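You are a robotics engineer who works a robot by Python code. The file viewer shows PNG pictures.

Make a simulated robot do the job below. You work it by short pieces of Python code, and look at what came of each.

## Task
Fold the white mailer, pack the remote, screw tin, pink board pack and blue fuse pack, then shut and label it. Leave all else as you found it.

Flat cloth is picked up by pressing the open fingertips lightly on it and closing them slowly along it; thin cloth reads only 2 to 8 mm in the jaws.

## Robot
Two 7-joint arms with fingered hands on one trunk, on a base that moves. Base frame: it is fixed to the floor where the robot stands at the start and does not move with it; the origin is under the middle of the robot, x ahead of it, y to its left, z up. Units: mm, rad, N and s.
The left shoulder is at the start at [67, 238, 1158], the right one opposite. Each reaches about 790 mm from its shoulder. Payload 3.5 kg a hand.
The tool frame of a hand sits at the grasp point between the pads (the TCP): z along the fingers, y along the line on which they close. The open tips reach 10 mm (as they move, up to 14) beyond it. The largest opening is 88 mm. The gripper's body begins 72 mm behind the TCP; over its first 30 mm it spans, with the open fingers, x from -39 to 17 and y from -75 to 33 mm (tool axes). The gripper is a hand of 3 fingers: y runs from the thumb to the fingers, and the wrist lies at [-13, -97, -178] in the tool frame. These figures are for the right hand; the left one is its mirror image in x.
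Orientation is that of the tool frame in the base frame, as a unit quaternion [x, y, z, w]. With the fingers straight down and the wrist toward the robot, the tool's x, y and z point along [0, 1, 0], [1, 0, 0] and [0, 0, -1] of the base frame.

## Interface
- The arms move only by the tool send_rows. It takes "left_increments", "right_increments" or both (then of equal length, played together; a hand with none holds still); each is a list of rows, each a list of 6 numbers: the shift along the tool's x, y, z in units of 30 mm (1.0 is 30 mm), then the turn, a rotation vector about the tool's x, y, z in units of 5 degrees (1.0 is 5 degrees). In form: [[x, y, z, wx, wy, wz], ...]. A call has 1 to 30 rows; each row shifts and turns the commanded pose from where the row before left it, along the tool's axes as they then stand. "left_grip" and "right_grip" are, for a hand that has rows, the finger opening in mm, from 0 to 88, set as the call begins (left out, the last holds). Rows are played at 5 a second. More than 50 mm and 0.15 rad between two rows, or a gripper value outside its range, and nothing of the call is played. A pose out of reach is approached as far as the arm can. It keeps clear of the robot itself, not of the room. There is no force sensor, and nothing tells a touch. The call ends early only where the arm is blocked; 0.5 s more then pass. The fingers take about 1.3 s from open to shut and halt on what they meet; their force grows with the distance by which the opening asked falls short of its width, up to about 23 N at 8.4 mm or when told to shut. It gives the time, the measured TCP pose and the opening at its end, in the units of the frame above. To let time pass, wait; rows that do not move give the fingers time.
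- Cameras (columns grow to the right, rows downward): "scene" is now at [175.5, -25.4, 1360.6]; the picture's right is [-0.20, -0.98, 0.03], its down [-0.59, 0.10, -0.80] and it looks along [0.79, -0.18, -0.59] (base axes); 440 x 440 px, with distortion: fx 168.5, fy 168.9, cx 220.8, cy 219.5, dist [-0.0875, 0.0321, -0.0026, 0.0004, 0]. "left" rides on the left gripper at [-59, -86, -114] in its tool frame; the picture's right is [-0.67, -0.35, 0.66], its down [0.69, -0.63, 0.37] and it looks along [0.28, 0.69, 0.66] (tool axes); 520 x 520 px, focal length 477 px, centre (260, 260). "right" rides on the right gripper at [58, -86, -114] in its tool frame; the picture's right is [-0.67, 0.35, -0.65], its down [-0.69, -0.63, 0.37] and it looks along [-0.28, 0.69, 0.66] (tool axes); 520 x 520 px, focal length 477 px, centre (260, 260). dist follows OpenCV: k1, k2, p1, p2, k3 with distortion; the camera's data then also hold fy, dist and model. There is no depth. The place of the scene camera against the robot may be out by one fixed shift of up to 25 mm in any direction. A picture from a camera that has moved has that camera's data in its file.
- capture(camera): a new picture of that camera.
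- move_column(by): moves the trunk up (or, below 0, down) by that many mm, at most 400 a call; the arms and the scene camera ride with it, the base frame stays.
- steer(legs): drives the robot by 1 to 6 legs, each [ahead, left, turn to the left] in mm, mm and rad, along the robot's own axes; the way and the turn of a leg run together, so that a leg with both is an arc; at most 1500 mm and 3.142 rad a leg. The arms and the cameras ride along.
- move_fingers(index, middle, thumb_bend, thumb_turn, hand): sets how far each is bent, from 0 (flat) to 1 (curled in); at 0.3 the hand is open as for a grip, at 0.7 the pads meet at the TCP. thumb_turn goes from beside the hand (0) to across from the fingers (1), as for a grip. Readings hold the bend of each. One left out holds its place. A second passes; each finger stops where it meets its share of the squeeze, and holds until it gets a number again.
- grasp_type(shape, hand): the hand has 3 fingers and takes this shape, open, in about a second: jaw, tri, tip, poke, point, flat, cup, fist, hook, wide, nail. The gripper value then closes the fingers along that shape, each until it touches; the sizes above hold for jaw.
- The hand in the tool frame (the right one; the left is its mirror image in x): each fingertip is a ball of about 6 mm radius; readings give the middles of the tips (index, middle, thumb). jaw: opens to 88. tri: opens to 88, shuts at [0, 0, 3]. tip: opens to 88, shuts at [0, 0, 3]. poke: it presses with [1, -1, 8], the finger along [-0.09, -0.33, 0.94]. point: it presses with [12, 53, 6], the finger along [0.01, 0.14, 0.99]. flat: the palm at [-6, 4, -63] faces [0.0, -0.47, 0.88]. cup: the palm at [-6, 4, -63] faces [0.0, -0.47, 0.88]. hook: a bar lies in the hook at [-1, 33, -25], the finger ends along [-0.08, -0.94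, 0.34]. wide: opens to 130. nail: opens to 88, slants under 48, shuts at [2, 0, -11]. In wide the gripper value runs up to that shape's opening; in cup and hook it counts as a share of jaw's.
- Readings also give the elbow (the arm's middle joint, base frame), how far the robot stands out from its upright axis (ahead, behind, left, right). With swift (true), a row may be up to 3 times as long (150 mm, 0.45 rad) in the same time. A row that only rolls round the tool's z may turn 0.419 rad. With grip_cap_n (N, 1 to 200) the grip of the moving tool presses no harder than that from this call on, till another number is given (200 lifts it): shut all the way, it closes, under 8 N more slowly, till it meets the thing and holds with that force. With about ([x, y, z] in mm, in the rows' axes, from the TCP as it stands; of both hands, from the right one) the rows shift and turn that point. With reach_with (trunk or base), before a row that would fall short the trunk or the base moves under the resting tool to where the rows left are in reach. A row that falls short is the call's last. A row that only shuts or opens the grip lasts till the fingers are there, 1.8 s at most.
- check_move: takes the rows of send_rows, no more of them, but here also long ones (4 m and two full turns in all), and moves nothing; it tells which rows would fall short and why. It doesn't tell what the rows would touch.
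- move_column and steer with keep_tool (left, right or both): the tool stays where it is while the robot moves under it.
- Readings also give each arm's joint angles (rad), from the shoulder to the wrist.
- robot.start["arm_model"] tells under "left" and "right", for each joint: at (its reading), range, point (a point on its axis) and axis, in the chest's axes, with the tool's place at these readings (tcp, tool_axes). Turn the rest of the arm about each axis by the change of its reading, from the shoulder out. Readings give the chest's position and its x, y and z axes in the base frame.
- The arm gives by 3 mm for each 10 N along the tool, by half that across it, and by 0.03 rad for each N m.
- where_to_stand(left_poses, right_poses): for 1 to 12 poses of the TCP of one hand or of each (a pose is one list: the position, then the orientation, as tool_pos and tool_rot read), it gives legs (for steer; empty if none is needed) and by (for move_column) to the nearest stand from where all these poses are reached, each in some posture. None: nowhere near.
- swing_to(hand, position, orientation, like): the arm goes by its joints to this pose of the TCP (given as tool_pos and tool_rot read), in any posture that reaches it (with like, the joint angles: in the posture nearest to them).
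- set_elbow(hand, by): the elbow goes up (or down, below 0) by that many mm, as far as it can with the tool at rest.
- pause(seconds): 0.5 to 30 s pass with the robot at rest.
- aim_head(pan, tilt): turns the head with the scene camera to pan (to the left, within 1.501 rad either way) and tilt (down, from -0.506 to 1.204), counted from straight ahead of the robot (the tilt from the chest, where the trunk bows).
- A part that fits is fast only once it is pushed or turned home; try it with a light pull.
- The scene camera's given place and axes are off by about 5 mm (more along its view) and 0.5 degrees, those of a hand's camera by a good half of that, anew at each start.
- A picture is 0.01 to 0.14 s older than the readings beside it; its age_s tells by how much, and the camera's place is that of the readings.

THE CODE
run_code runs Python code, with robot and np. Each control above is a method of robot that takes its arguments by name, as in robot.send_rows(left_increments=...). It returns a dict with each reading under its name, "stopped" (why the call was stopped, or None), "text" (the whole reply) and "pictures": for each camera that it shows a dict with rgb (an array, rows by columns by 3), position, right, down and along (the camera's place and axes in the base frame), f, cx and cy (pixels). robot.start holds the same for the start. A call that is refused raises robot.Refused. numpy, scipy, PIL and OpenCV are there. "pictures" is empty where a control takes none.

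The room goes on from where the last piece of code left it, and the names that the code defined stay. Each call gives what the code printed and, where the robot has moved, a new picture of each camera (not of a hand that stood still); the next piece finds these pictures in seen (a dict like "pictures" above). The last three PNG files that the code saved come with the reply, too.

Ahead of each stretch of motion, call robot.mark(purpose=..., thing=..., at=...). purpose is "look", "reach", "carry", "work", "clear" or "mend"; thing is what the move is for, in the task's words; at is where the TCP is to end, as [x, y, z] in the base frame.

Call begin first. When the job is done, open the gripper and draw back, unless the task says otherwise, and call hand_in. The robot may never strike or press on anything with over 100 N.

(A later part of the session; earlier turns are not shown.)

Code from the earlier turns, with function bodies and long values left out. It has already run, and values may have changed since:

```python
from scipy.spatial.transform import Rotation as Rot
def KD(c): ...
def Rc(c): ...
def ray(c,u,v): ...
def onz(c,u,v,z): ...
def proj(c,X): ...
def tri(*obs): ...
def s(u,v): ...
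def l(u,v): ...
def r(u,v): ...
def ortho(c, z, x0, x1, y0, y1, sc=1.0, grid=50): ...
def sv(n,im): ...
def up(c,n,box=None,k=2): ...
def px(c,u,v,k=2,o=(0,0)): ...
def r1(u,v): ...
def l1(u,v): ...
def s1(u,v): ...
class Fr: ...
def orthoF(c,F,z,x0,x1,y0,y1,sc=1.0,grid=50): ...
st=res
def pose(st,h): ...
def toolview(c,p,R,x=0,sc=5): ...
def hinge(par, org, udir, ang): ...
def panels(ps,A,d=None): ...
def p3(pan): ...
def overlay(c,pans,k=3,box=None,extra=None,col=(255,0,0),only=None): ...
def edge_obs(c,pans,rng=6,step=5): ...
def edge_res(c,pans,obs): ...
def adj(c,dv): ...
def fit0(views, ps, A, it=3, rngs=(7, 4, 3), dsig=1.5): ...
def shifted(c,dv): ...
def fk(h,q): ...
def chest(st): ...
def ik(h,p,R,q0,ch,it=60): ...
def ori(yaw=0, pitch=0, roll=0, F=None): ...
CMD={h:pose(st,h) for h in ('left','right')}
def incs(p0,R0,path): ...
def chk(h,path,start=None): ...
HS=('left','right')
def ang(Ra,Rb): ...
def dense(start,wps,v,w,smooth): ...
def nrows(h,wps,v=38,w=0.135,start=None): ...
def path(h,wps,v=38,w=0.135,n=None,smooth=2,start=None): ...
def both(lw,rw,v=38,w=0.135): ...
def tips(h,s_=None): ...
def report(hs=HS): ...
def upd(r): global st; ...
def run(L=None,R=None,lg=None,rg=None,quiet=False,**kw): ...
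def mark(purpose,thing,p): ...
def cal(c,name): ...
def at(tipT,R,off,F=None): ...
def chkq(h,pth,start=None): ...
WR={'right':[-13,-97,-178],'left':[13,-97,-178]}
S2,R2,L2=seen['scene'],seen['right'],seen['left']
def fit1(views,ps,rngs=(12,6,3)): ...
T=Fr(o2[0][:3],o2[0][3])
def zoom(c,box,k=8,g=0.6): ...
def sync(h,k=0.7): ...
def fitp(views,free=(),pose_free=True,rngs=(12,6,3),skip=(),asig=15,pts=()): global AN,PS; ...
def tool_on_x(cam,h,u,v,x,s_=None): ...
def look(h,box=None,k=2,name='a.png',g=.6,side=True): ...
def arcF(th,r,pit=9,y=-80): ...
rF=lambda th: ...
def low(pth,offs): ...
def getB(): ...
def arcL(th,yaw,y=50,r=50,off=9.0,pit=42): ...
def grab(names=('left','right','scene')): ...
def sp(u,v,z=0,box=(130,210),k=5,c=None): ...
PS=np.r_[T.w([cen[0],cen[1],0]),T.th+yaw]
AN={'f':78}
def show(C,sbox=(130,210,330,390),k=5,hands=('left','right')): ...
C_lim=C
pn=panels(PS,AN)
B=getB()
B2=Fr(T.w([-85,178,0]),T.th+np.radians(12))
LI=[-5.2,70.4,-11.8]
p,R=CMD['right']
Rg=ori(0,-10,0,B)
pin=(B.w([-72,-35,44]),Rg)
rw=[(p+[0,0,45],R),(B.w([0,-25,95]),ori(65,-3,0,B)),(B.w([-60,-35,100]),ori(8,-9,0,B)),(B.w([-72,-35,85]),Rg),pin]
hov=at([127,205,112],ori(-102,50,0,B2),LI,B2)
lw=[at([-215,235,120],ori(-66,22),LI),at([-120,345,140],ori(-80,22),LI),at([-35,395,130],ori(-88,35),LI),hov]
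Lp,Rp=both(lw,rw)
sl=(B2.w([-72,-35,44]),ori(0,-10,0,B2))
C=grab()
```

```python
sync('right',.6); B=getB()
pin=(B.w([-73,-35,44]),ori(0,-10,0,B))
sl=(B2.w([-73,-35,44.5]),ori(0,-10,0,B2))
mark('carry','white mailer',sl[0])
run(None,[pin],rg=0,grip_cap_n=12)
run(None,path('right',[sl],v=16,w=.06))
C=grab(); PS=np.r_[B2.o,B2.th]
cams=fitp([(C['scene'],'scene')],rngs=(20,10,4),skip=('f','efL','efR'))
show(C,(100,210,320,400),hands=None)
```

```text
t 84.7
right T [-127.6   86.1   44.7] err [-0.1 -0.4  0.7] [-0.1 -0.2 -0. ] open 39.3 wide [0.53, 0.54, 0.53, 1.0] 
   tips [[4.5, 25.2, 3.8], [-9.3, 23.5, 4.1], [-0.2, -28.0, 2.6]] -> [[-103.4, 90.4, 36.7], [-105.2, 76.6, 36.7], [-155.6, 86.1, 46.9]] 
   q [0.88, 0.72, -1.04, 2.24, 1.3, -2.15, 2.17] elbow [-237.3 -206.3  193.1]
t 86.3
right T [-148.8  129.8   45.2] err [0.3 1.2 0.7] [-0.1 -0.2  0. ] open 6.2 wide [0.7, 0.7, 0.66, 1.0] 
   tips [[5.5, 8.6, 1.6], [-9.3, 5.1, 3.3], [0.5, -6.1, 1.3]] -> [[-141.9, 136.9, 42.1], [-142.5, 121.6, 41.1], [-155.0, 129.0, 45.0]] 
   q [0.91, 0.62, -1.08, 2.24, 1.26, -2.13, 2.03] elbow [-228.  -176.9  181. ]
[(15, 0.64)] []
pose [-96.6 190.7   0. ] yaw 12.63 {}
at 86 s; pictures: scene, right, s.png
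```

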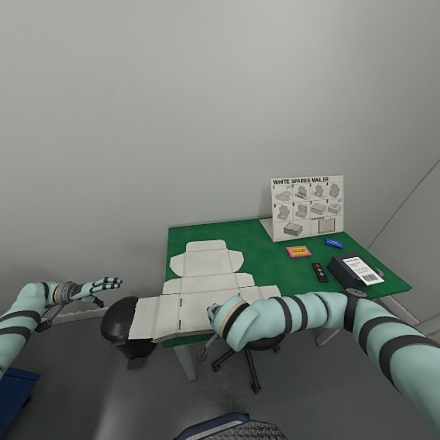

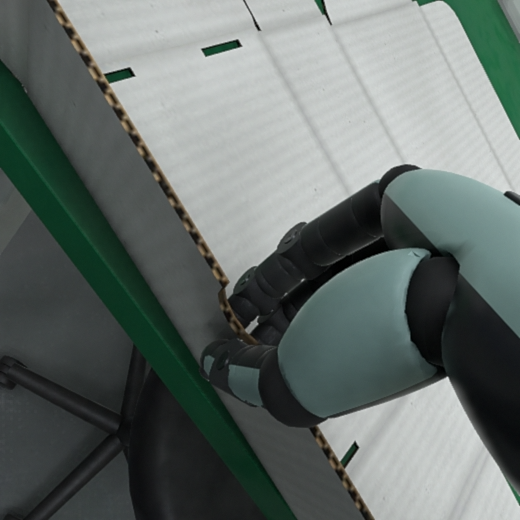

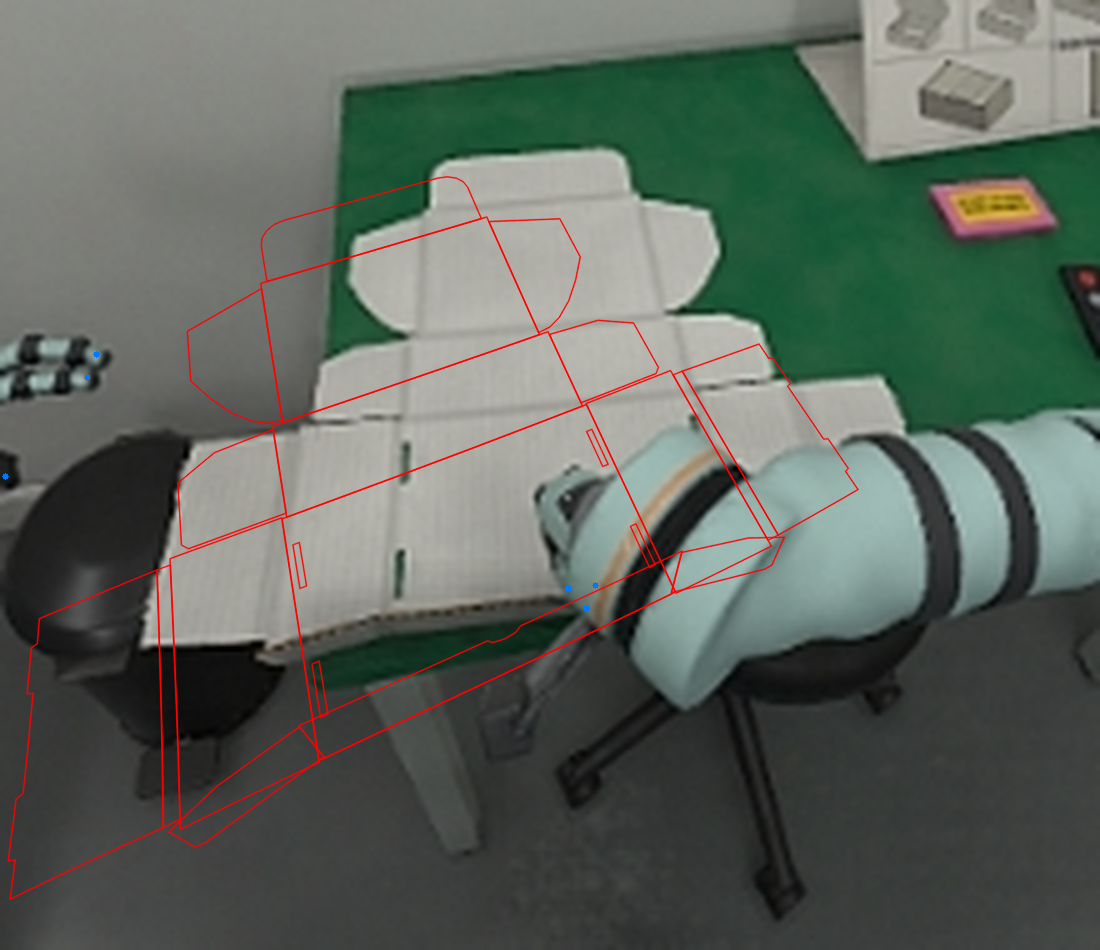

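```python
def init_from_slots(a,b,side=1):
    global PS
    yaw=np.arctan2(*(a-b)[[1,0]]); cen=(a+b)/2-Rot.from_euler('z',yaw).apply([0,side*101.2,0])
    PS=np.r_[T.w([cen[0],cen[1],0]),T.th+yaw]
cs=cal(C['scene'],'scene')
init_from_slots(sp(406,463,box=(100,210)),sp(400,573,box=(100,210)))
cams=fitp([(C['scene'],'scene')],rngs=(14,8,4),skip=('f','efL','efR'))
cams=fitp([(C['scene'],'scene'),(C['right'],'right')],rngs=(8,4),skip=('f','efL','efR'))
show(C,(100,210,320,400),k=4,hands=('right',)); B=getB(); print(B.l(tips('right')))
```

```text
[(163, 0.18)] []
pose [-71.6 132.1   0. ] yaw -4.19 {}
[(165, 0.19), (54, 0.2)] []
pose [-71.6 131.9   0. ] yaw -4.25 {}
[[-70.5  -0.3  42.1]
 [-69.9 -15.5  41.1]
 [-82.9  -9.1  45. ]]
at 86 s; pictures: s.png, h.png
```

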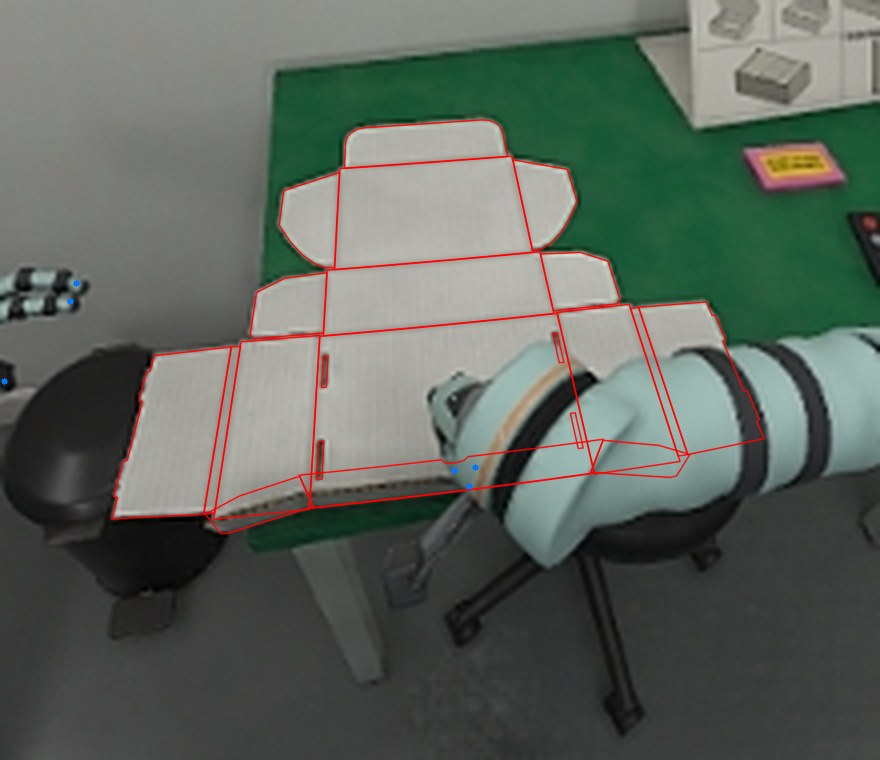

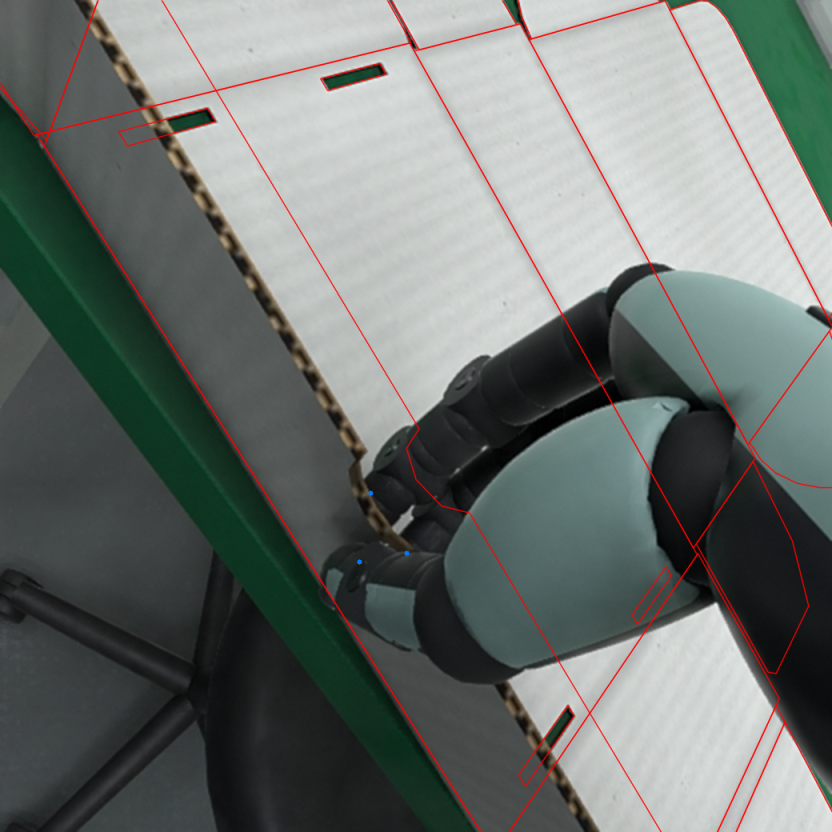

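```python
p,R=CMD['right']; pl=B.l(p)
sl=(B2.w(pl+[0,0,.5]),ori(19,-10,0,B2))
Rp=path('right',[sl],v=12,w=.06); print(chk('right',Rp)[:200])
mark('carry','white mailer',sl[0])
run(None,Rp,rg=0,grip_cap_n=200)
C=grab()
sv('s.png',zoom(C['scene'],(100,210,320,400),5,1))
```

```text
every row is in reach
right fingertips at the last pose, as now bent (base frame): [[685.0, 481.0, 844.0], [685.0, 467.0, 844.0], [672.0, 474.0, 847.0]]
t 88.1
right T [-158.6  152.7   45.9] err [-0.1 -0.4  0.9] [-0.2 -0.3 -0.2] open 2.9 wide [0.7, 0.72, 0.68, 1.0] 
   tips [[2.7, 6.9, 2.6], [-9.5, 0.1, 1.9], [2.6, -4.7, 0.3]] -> [[-154.5, 158.3, 42.2], [-153.9, 144.4, 44.1], [-164.0, 152.6, 46.4]] 
   q [0.92, 0.6, -1.09, 2.22, 1.22, -1.93, 1.64] elbow [-222.5 -173.3  182.8]
at 88 s; pictures: scene, right, s.png
```

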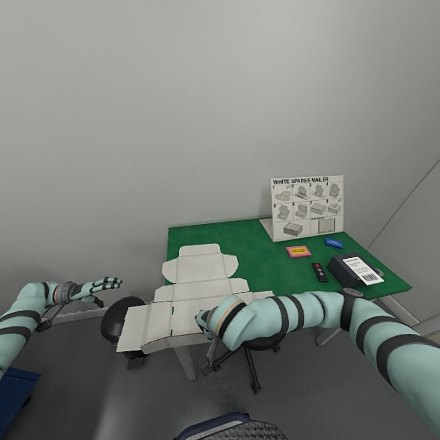

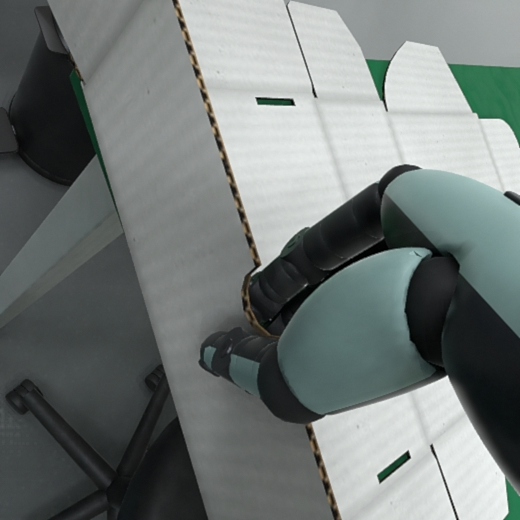

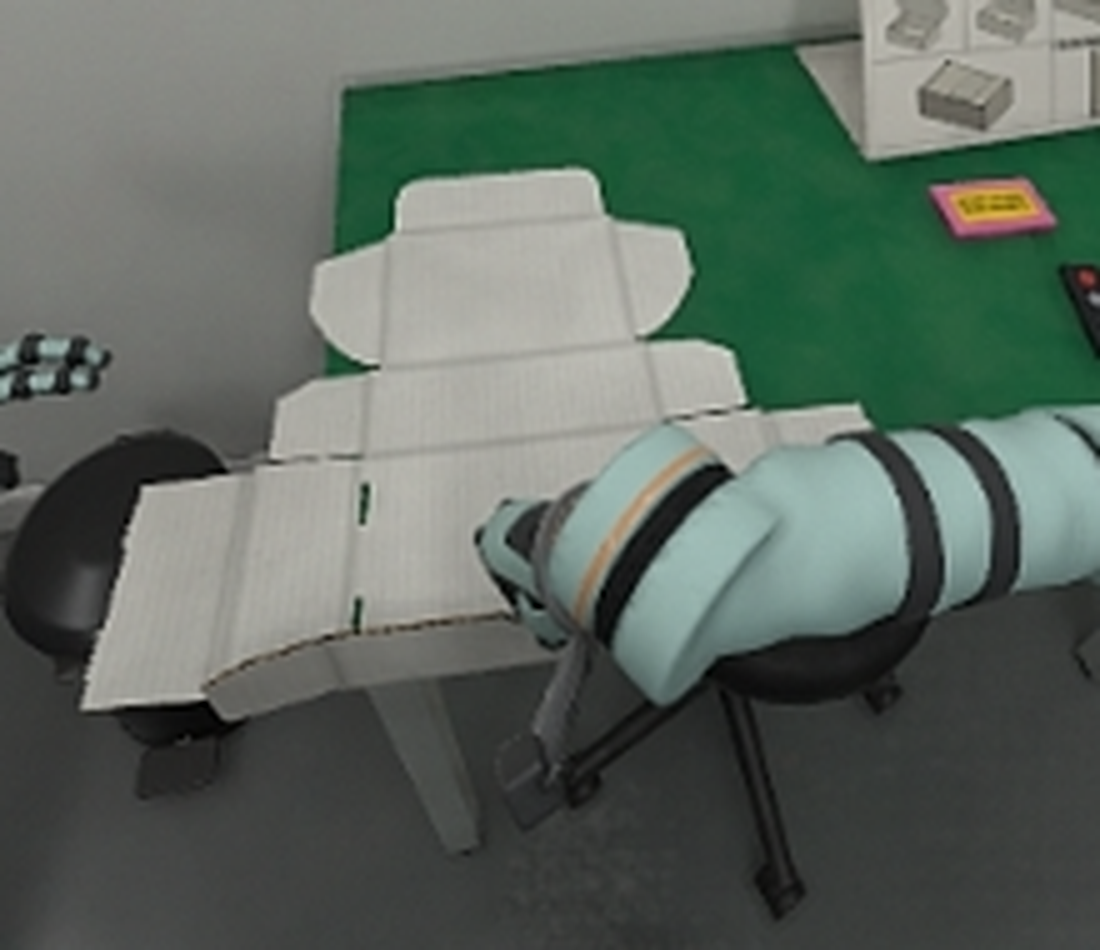

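```python
cs=cal(C['scene'],'scene')
init_from_slots(sp(365,503,box=(100,210)),sp(357,622,box=(100,210)))
cams=fitp([(C['scene'],'scene')],rngs=(14,8,4),skip=('f','efL','efR'))
cams=fitp([(C['scene'],'scene'),(C['right'],'right')],rngs=(8,4),skip=('f','efL','efR'))
B=getB(); pl=B.l(CMD['right'][0]); print(pl)
B2=Fr(T.w([-86,177,0]),T.th+np.radians(14))
s0=at([84,222,-10],ori(-82,12,0,B),LI,B)
def Bi(a): 
    th=B.th+a*(B2.th-B.th); pv=B.w(pl)+a*(B2.w(pl)-B.w(pl)); return Fr(pv-Rot.from_euler('z',th).apply(pl),th)
push=[(Bi(a).w([64+7.5,222,-10])-s0[1]@LI,s0[1]) for a in np.linspace(0,1,7)]
Lp=path('left',[at([92,228,40],ori(-83,20,0,B),LI,B),s0])
print(len(Lp),chk('left',Lp+push)[:300]); print(T.l(B2.w(pl)),T.l(B.w(pl)))
print([T.l(p+R@LI).round().tolist() for p,R in Lp[::2]+push[::3]])
```

```text
[(154, 0.17)] []
pose [-93.5 158.5   0. ] yaw -3.15 {}
[(156, 0.17), (79, 0.17)] []
pose [-93.2 158.2   0. ] yaw -3.16 {}
[-64.9  -8.7  45. ]
7 every row is in reach
left fingertips at the last pose, as now bent (base frame): [[836.0, 694.0, 791.0], [850.0, 690.0, 791.0], [872.0, 828.0, 763.0]]
[-146.9  152.8   45. ] [-158.5  153.1   45. ]
[[-2.0, 401.0, 104.0], [5.0, 390.0, 74.0], [9.0, 381.0, 36.0], [3.0, 375.0, -10.0], [-10.0, 376.0, -10.0], [-39.0, 396.0, -10.0], [-70.0, 410.0, -10.0]]
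at 88 s; pictures: scene
```

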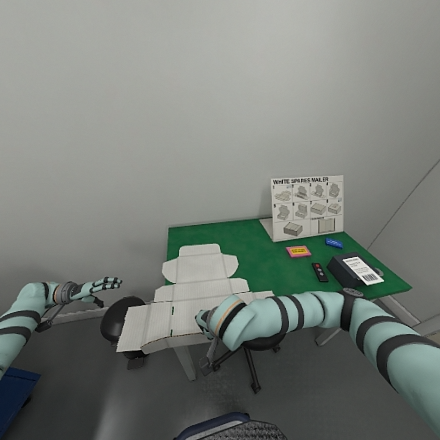

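```python
Rr=CMD['right'][1]
Rp=[CMD['right']]*len(Lp)+[(Bi(a).w(pl),Rr) for a in np.linspace(0,1,7)]
mark('carry','white mailer',push[-1][0])
run(Lp+push,Rp)
C=grab(); PS=np.r_[B2.o,B2.th]; AN['f']=95
cams=fitp([(C['scene'],'scene')],rngs=(20,10,4),skip=('f','efL','efR'))
show(C,(100,210,320,400),k=4,hands=None)
```

```text
t 91.4
left T [-72.6 475.6 -36.1] err [-1.9 -0.8  0.1] [-0.1  0.1 -0.1] open 129.6 wide [0.13, 0.15, 0.0, 1.0] 
   tips [[-4.4, 69.3, -12.5], [9.2, 71.4, -10.9], [1.7, -71.5, -12.1]] -> [[-71.5, 410.3, -9.3], [-57.8, 409.0, -10.4], [-76.9, 547.9, -39.3]] 
   q [0.36, 0.69, -0.04, 1.4, 2.12, -1.83, -0.88] elbow [-360.   600.8  128.6]
right T [-147.5  153.2   46.3] err [-0.6  0.4  1.3] [-0.2  0.3  0. ] open 2.3 wide [0.71, 0.71, 0.68, 1.0] 
   tips [[4.6, 5.7, 2.4], [-8.5, 1.6, 4.2], [-0.6, -5.7, 0.9]] -> [[-145.4, 159.8, 42.9], [-142.4, 146.3, 41.9], [-152.1, 149.7, 46.4]] 
   q [0.94, 0.6, -1.07, 2.18, 1.23, -1.9, 1.6] elbow [-223.  -171.6  185.4]
[(149, 0.17)] []
pose [-91.8 174.3   0. ] yaw 12.81 {}
at 91 s; pictures: scene, right, left, s.png
```

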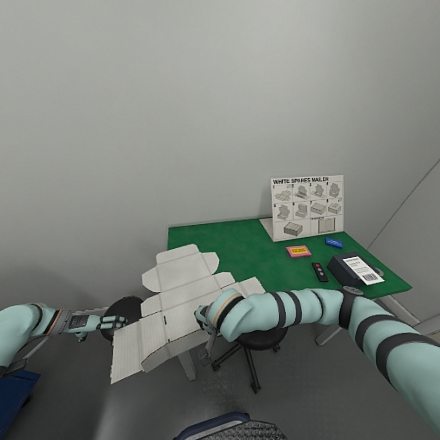

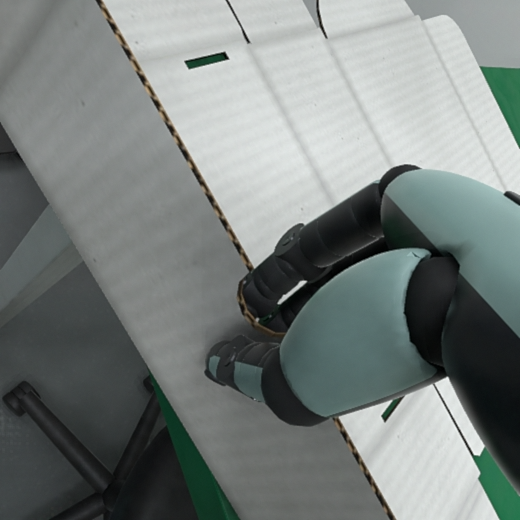

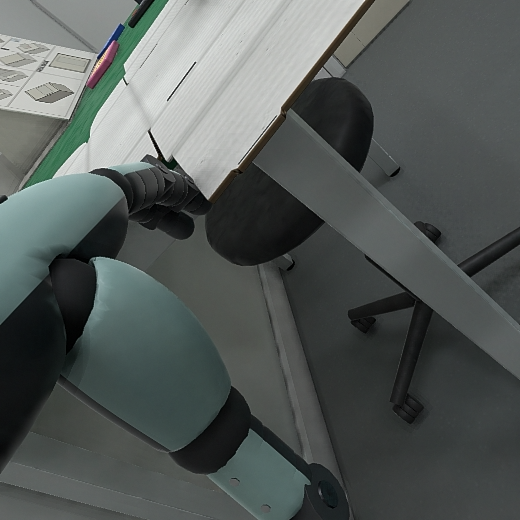

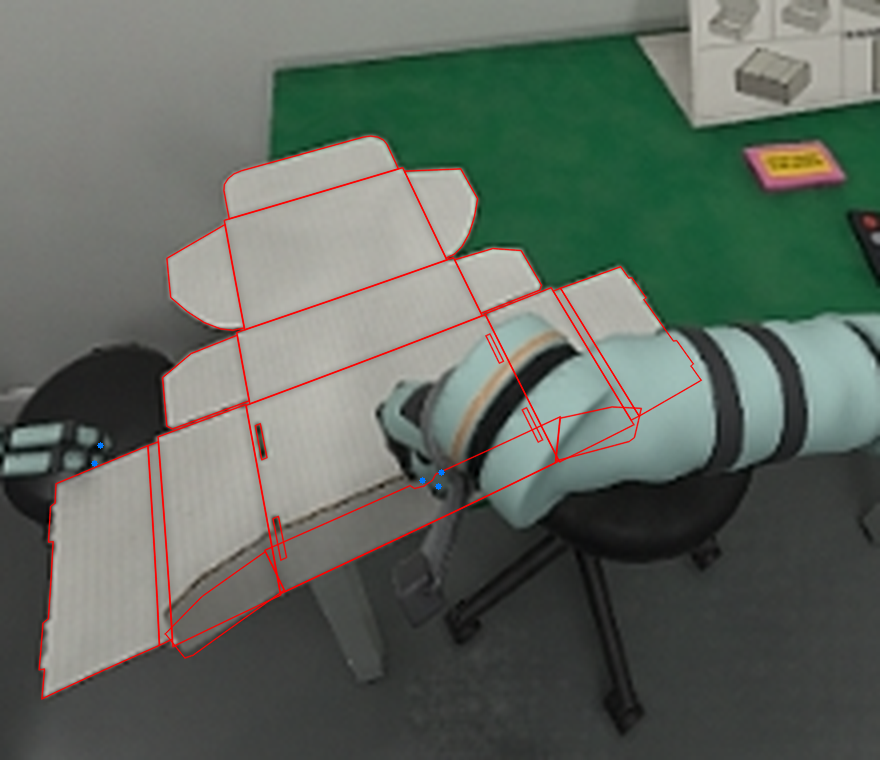

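```python
B=getB(); sync('left',.5)
p,R=CMD['right']
Rhold=ori(90,-0.7,-12,B)
hov=(B.w([-22,-135,122]),Rhold)
Rp=[CMD['right']]*2+path('right',[(p+[0,0,52],R),(B.w([-50,-60,115]),ori(50,-6,-5,B)),hov])
print(chk('right',Rp)[:100])
pl_,Rl=CMD['left']
Lp=path('left',[(pl_+B.R@[22,0,0],Rl)],n=4)
mark('reach','white mailer',B.w([-22,-135,22]))
run(Lp,Rp,rg=130,quiet=True)
r_=upd(robot.move_column(by=-100,keep_tool='left'))
for h in HS: CMD[h]=pose(st,h)
print(st['chest position'],st['chest axes'],st['trunk travel left (down, up)'],T.l(st['chest position'])); report()
C=grab(); AN['f']=88
cams=fitp([(C['scene'],'scene'),(C['right'],'right')],rngs=(14,8,4),skip=('f','efL','efR'))
show(C,(80,190,340,420),k=4,hands=('right',))
```

```text
every row is in reach
right fingertips at the last pose, as now bent (base frame): [[713.0, 349.0, 9
[398.0, 584.5, 1051.1] [[0.9215, -0.2806, -0.2684], [0.2912, 0.9567, -0.0003], [0.2569, -0.0779, 0.9633]] [-132.0, 322.0] [-459.6  177.   249.3]
left T [-51.9 480.2 -35.6] err [0. 0. 0.] [0. 0. 0.] open 129.6 wide [0.13, 0.15, 0.0, 1.0] 
   tips [[-4.4, 69.3, -12.5], [9.2, 71.4, -10.9], [1.7, -71.5, -12.1]] -> [[-50.9, 414.9, -8.8], [-37.1, 413.6, -9.9], [-56.3, 552.5, -38.8]] 
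   q [0.43, 0.92, 0.05, 1.71, 2.34, -1.87, -0.59] elbow [-329.6  646.2   60.2]
right T [-83.8  38.3  22.8] err [0. 0. 0.] [0. 0. 0.] open 129.1 wide [0.13, 0.15, 0.0, 1.0] 
   tips [[4.7, 69.8, -11.5], [-9.3, 71.0, -10.7], [0.1, -71.6, -13.2]] -> [[-106.1, 104.9, 32.5], [-92.9, 109.2, 34.6], [-70.7, -32.0, 36.3]] 
   q [0.98, 1.2, -0.7, 2.2, 2.0, -1.28, -0.44] elbow [-241.1 -304.7  173.3]
[(163, 0.15), (53, 0.31)] []
pose [-87.7 175.9   0. ] yaw 13.03 {}
at 98 s; pictures: scene, right, left, s.png, h.png
```

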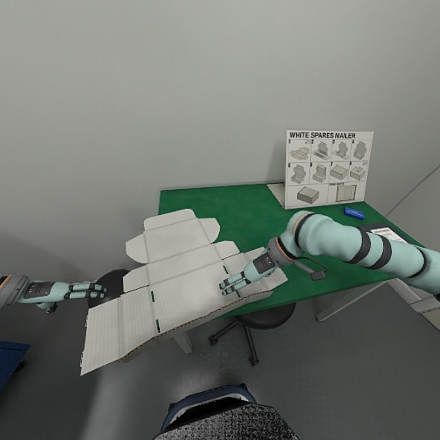

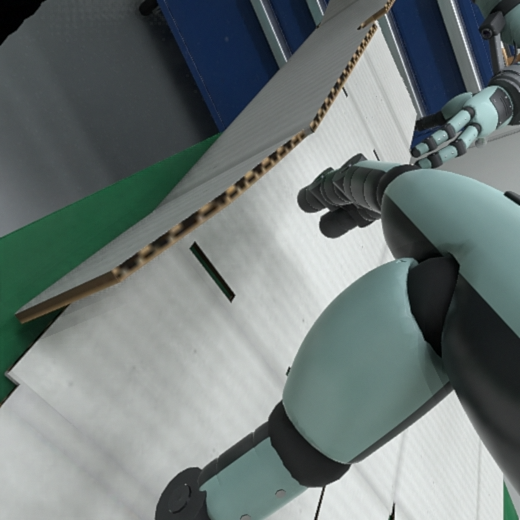

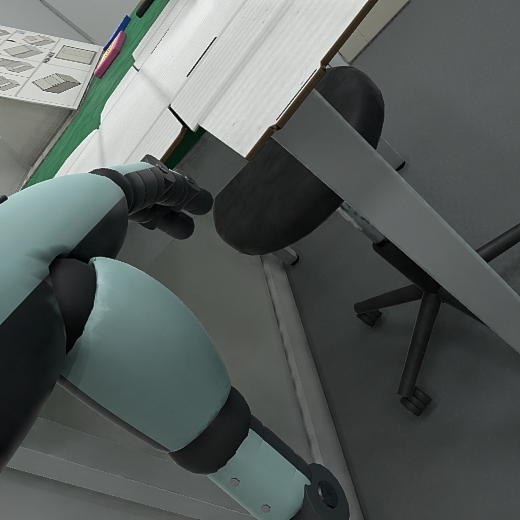

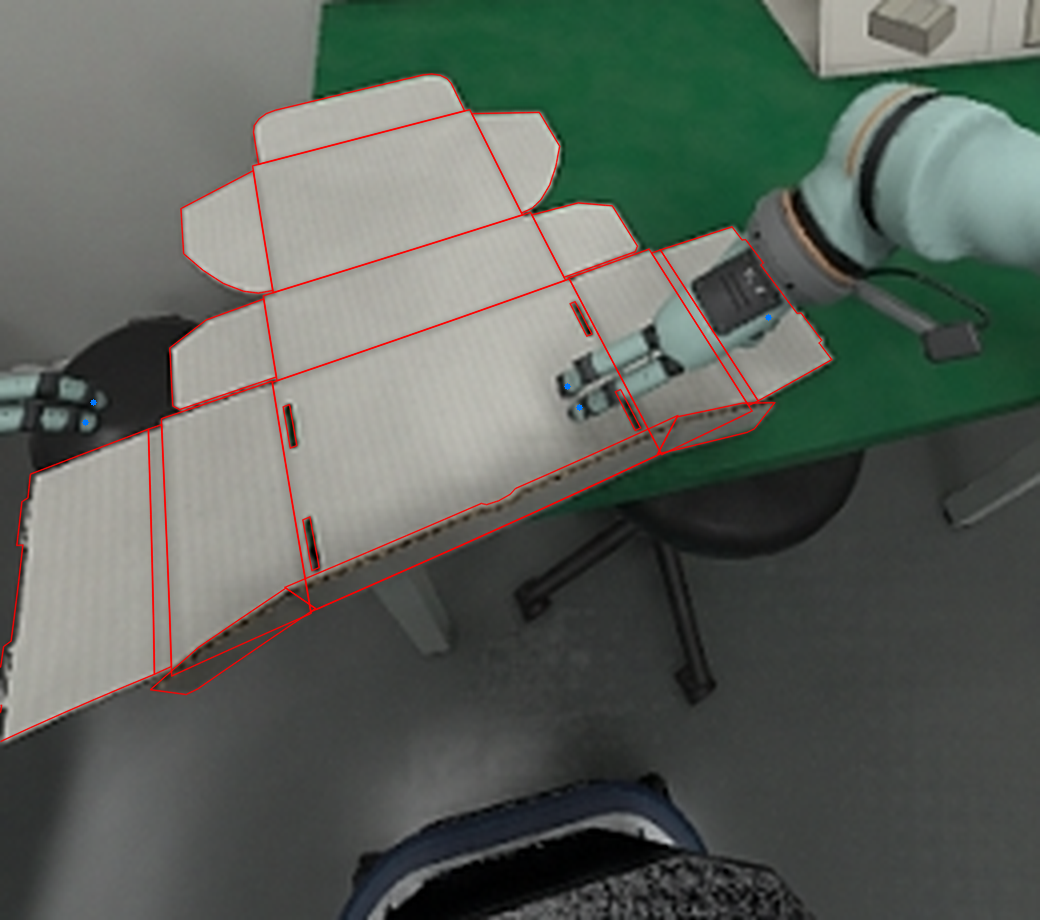

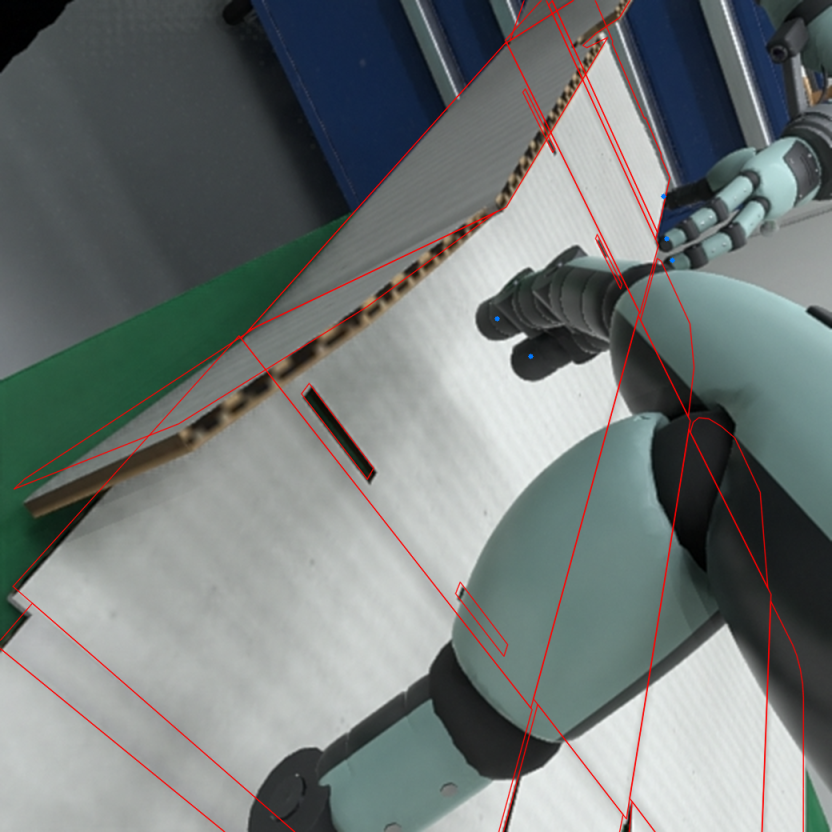

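```python
B=getB(); AN.update(f=87,efL=-7,efR=-7)
def arcB(th,y,yaw,pit,r=55,off=7.5):
    t=np.radians(th)
    return at([69.3+r*np.cos(t)+off*np.sin(t),y,-1.3+r*np.sin(t)-off*np.cos(t)],ori(yaw,pit,0,B),LI,B)
TH_=[-12,0,20,40,60,80,100,120,143]
YY=[92,91,90,72,58,52,50,50,50]; YA=[-96,-96,-97,-98,-100,-101,-101,-102,-104]; PI=[54,54,50,43,35,28,22,15,9]
def aB(th): return arcB(th,np.interp(th,TH_,YY),np.interp(th,TH_,YA),np.interp(th,TH_,PI))
pre1=at([116,196,-32],ori(-95,42,0,B),LI,B); pre2=at([123,130,-28],ori(-96,54,0,B),LI,B)
La=path('left',[pre1,pre2,aB(-12)],v=25)
Lf=[aB(t) for t in (-4,5,15,26,37,48,59,70,81,92,103,113,122,130,137,141,143)]
print(len(La),chk('left',La+Lf)[:400])
for nm,o in (('thumb',[1.7,-71.5,-12.1]),('cam',[-59,-86,-114]),('wrist',WR['left'])):
    print(nm,[B.l(p+R@np.array(o)).round().tolist() for p,R in La[::3]+Lf[::3]+Lf[-1:]])
print(T.l(aB(0)[0]+aB(0)[1]@LI))
```

```text
10 every row is in reach
left fingertips at the last pose, as now bent (base frame): [[789.0, 523.0, 838.0], [802.0, 518.0, 837.0], [838.0, 654.0, 817.0]]
thumb [[118.0, 352.0, -52.0], [130.0, 308.0, -116.0], [137.0, 233.0, -139.0], [137.0, 174.0, -135.0], [139.0, 174.0, -127.0], [141.0, 178.0, -89.0], [131.0, 172.0, -40.0], [106.0, 176.0, -4.0], [82.0, 183.0, 14.0], [71.0, 184.0, 16.0], [71.0, 184.0, 16.0]]
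cam [[64.0, 403.0, 41.0], [77.0, 388.0, -45.0], [86.0, 327.0, -86.0], [86.0, 271.0, -87.0], [88.0, 271.0, -79.0], [92.0, 271.0, -31.0], [83.0, 252.0, 35.0], [57.0, 242.0, 82.0], [31.0, 234.0, 109.0], [20.0, 229.0, 114.0], [19.0, 228.0, 114.0]]
wrist [[139.0, 422.0, 100.0], [153.0, 429.0, -1.0], [163.0, 377.0, -55.0], [164.0, 322.0, -58.0], [166.0, 321.0, -50.0], [170.0, 316.0, 3.0], [162.0, 285.0, 80.0], [135.0, 264.0, 136.0], [107.0, 245.0, 168.0], [95.0, 233.0, 175.0], [94.0, 231.0, 176.0]]
[ 12.9 292.6  -8.8]
at 98 s; pictures: scene
```

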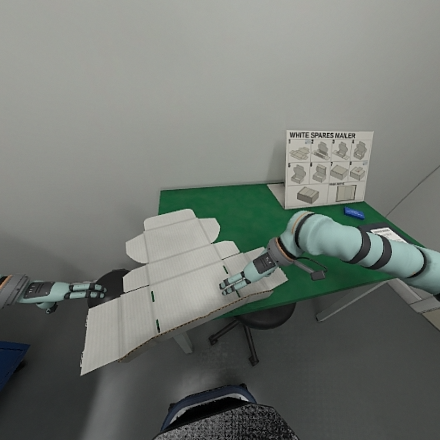

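```python
Rhold=ori(90,-0.7,-12,B)
press=(B.w([-22,-135,-13.5]),Rhold)
Rp=path('right',[(B.w([-22,-135,0]),Rhold)],v=12)+[(B.w([-22,-135,z]),Rhold) for z in (-5,-9,-12,-13.5)]
mark('reach','white mailer',La[-1][0])
run(La,Rp)
C=grab()
cams=fitp([(C['scene'],'scene'),(C['right'],'right')],rngs=(10,6,4),skip=('f','efL','efR'))
B=getB(); print(B.l(tips('left')))
if np.linalg.norm(B.l(tips('left'))[0][:2]-[124.7,92])<5:
    Lf=[aB(t) for t in (-4,5,15,26,37,48,56,60)]
    mark('work','white mailer',Lf[-1][0])
    run(Lf); report(('right',)); C=grab(); AN['b']=60
show(C,(80,190,340,420),k=4)
```

```text
t 100.0
left T [ 11.9 328.  -84.4] err [ 0.6  2.9 -0.4] [-0.2 -0.3  0.3] open 129.6 wide [0.14, 0.16, 0.0, 1.0] 
   tips [[-5.6, 69.1, -12.7], [9.0, 69.3, -10.1], [1.7, -71.5, -12.1]] -> [[9.9, 297.4, -21.0], [24.7, 297.1, -22.2], [7.2, 379.5, -135.3]] 
   q [0.58, 0.38, 0.08, 1.22, 2.48, -1.78, -1.05] elbow [-287.7  508.6  -24.6]
right T [-79.8  40.7  -7.2] err [-1.2  1.2  6.3] [ 1.2 -0.1  0.1] open 130.0 wide [0.13, 0.15, 0.0, 1.0] 
   tips [[4.8, 70.3, -13.4], [-9.4, 72.3, -10.6], [0.1, -71.6, -13.2]] -> [[-103.2, 107.3, 5.4], [-89.5, 112.6, 5.7], [-66.4, -29.8, 5.2]] 
   q [0.92, 1.16, -0.71, 2.15, 1.95, -1.25, -0.52] elbow [-243.3 -303.1  147.4]
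[(155, 0.16), (47, 0.2)] []
pose [-87.9 174.9   0. ] yaw 12.92 {}
[[ 122.7   97.5  -21. ]
 [ 137.1   93.8  -22.2]
 [ 138.4  178.1 -135.3]]
at 100 s; pictures: scene, right, left, s.png, h.png
```

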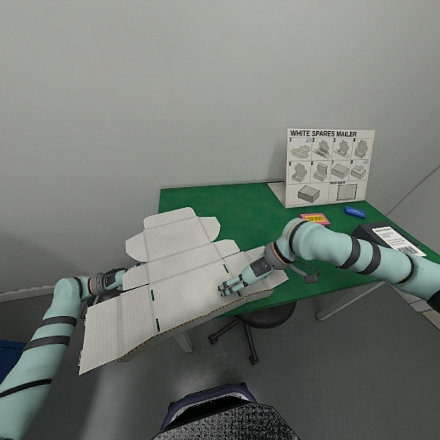

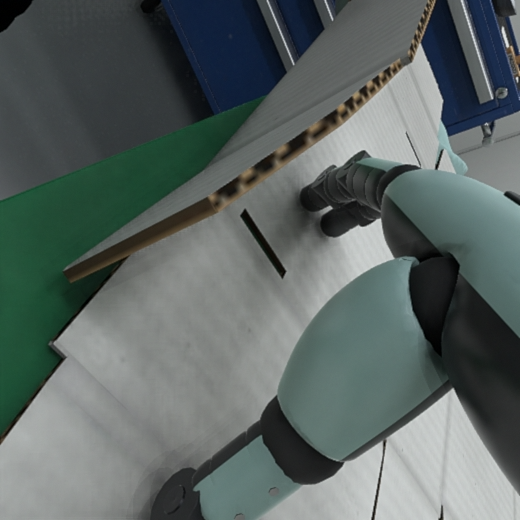

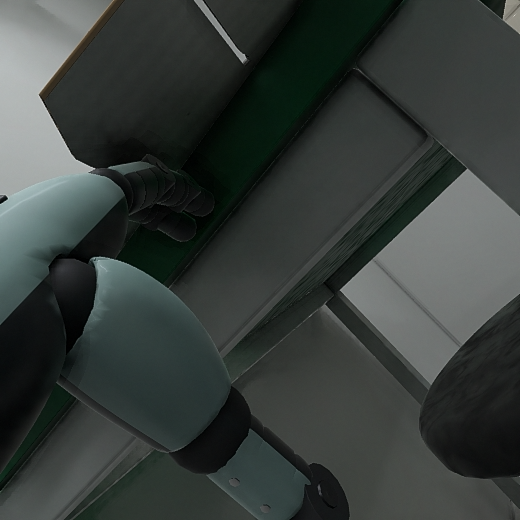

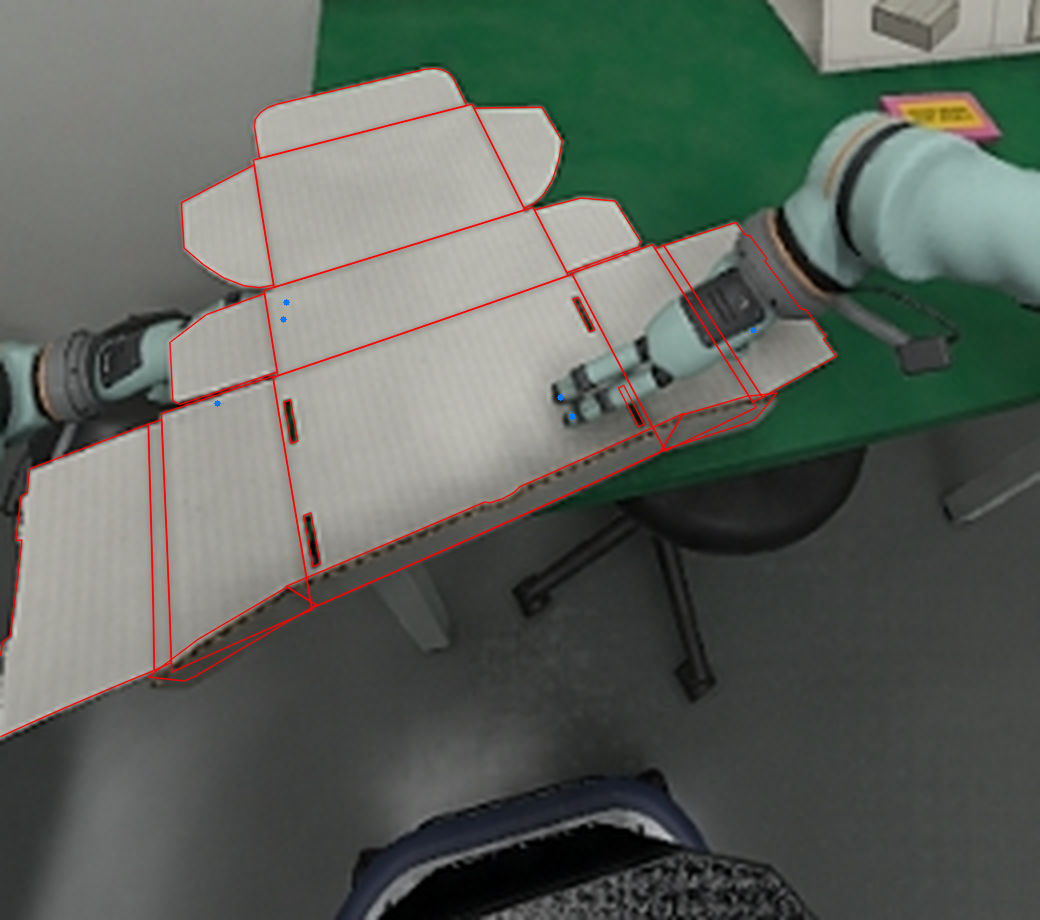

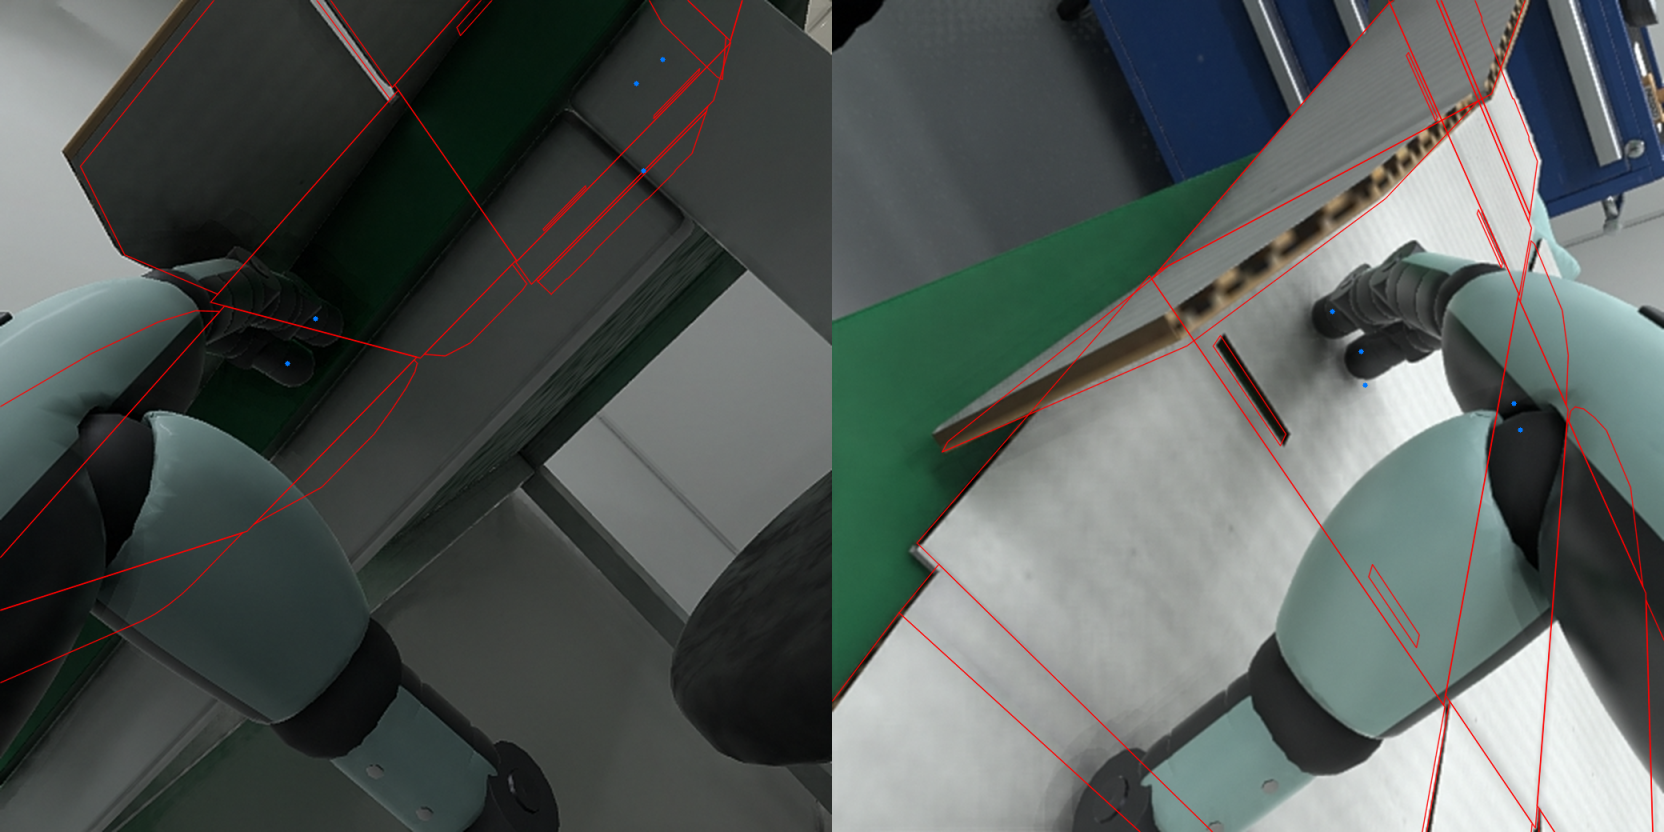

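```python
sync('left',.85); LI=[-5.4,69.6,-12.3]
Lf=[aB(t) for t in (-10,-3,5,15,26,37,48,59,69,75)]
mark('work','white mailer',Lf[-1][0])
run(Lf); report(('right',)); C=grab(); AN['b']=75
cams=fitp([(C['scene'],'scene'),(C['right'],'right')],rngs=(10,6,4),skip=('f','efL','efR','b','ebL','ebR','lid','dL','dR','tuck'))
show(C,(80,190,340,420),k=4)
```

```text
t 102.5
left T [ -5.6 298.5   2.4] err [ 2.5 -3.4 -2.3] [0.2 0.2 0.4] open 130.0 wide [0.13, 0.15, 0.0, 1.0] 
   tips [[-4.5, 69.9, -12.9], [8.3, 71.1, -10.9], [1.7, -71.5, -12.1]] -> [[-7.5, 243.9, 48.1], [5.4, 242.5, 47.0], [-7.0, 366.7, -22.4]] 
   q [0.68, 0.61, -0.13, 1.71, 2.19, -1.63, -0.51] elbow [-259.2  562.7   18.5]
right T [-80.2  40.7  -6.4] err [-1.5  1.3  7.1] [1.4 0.2 0.3] open 130.0 wide [0.13, 0.14, 0.0, 1.0] 
   tips [[6.5, 71.1, -13.2], [-7.8, 71.9, -12.2], [-0.8, -70.2, -13.4]] -> [[-105.4, 107.6, 6.0], [-91.7, 111.7, 8.1], [-66.0, -28.3, 6.0]] 
   q [0.92, 1.16, -0.71, 2.15, 1.96, -1.25, -0.52] elbow [-242.3 -300.8  149.6]
[(55, 0.16), (34, 0.16)] []
pose [-90.9 175.9   0. ] yaw 14.08 {}
at 102 s; pictures: scene, left, s.png, h.png
```

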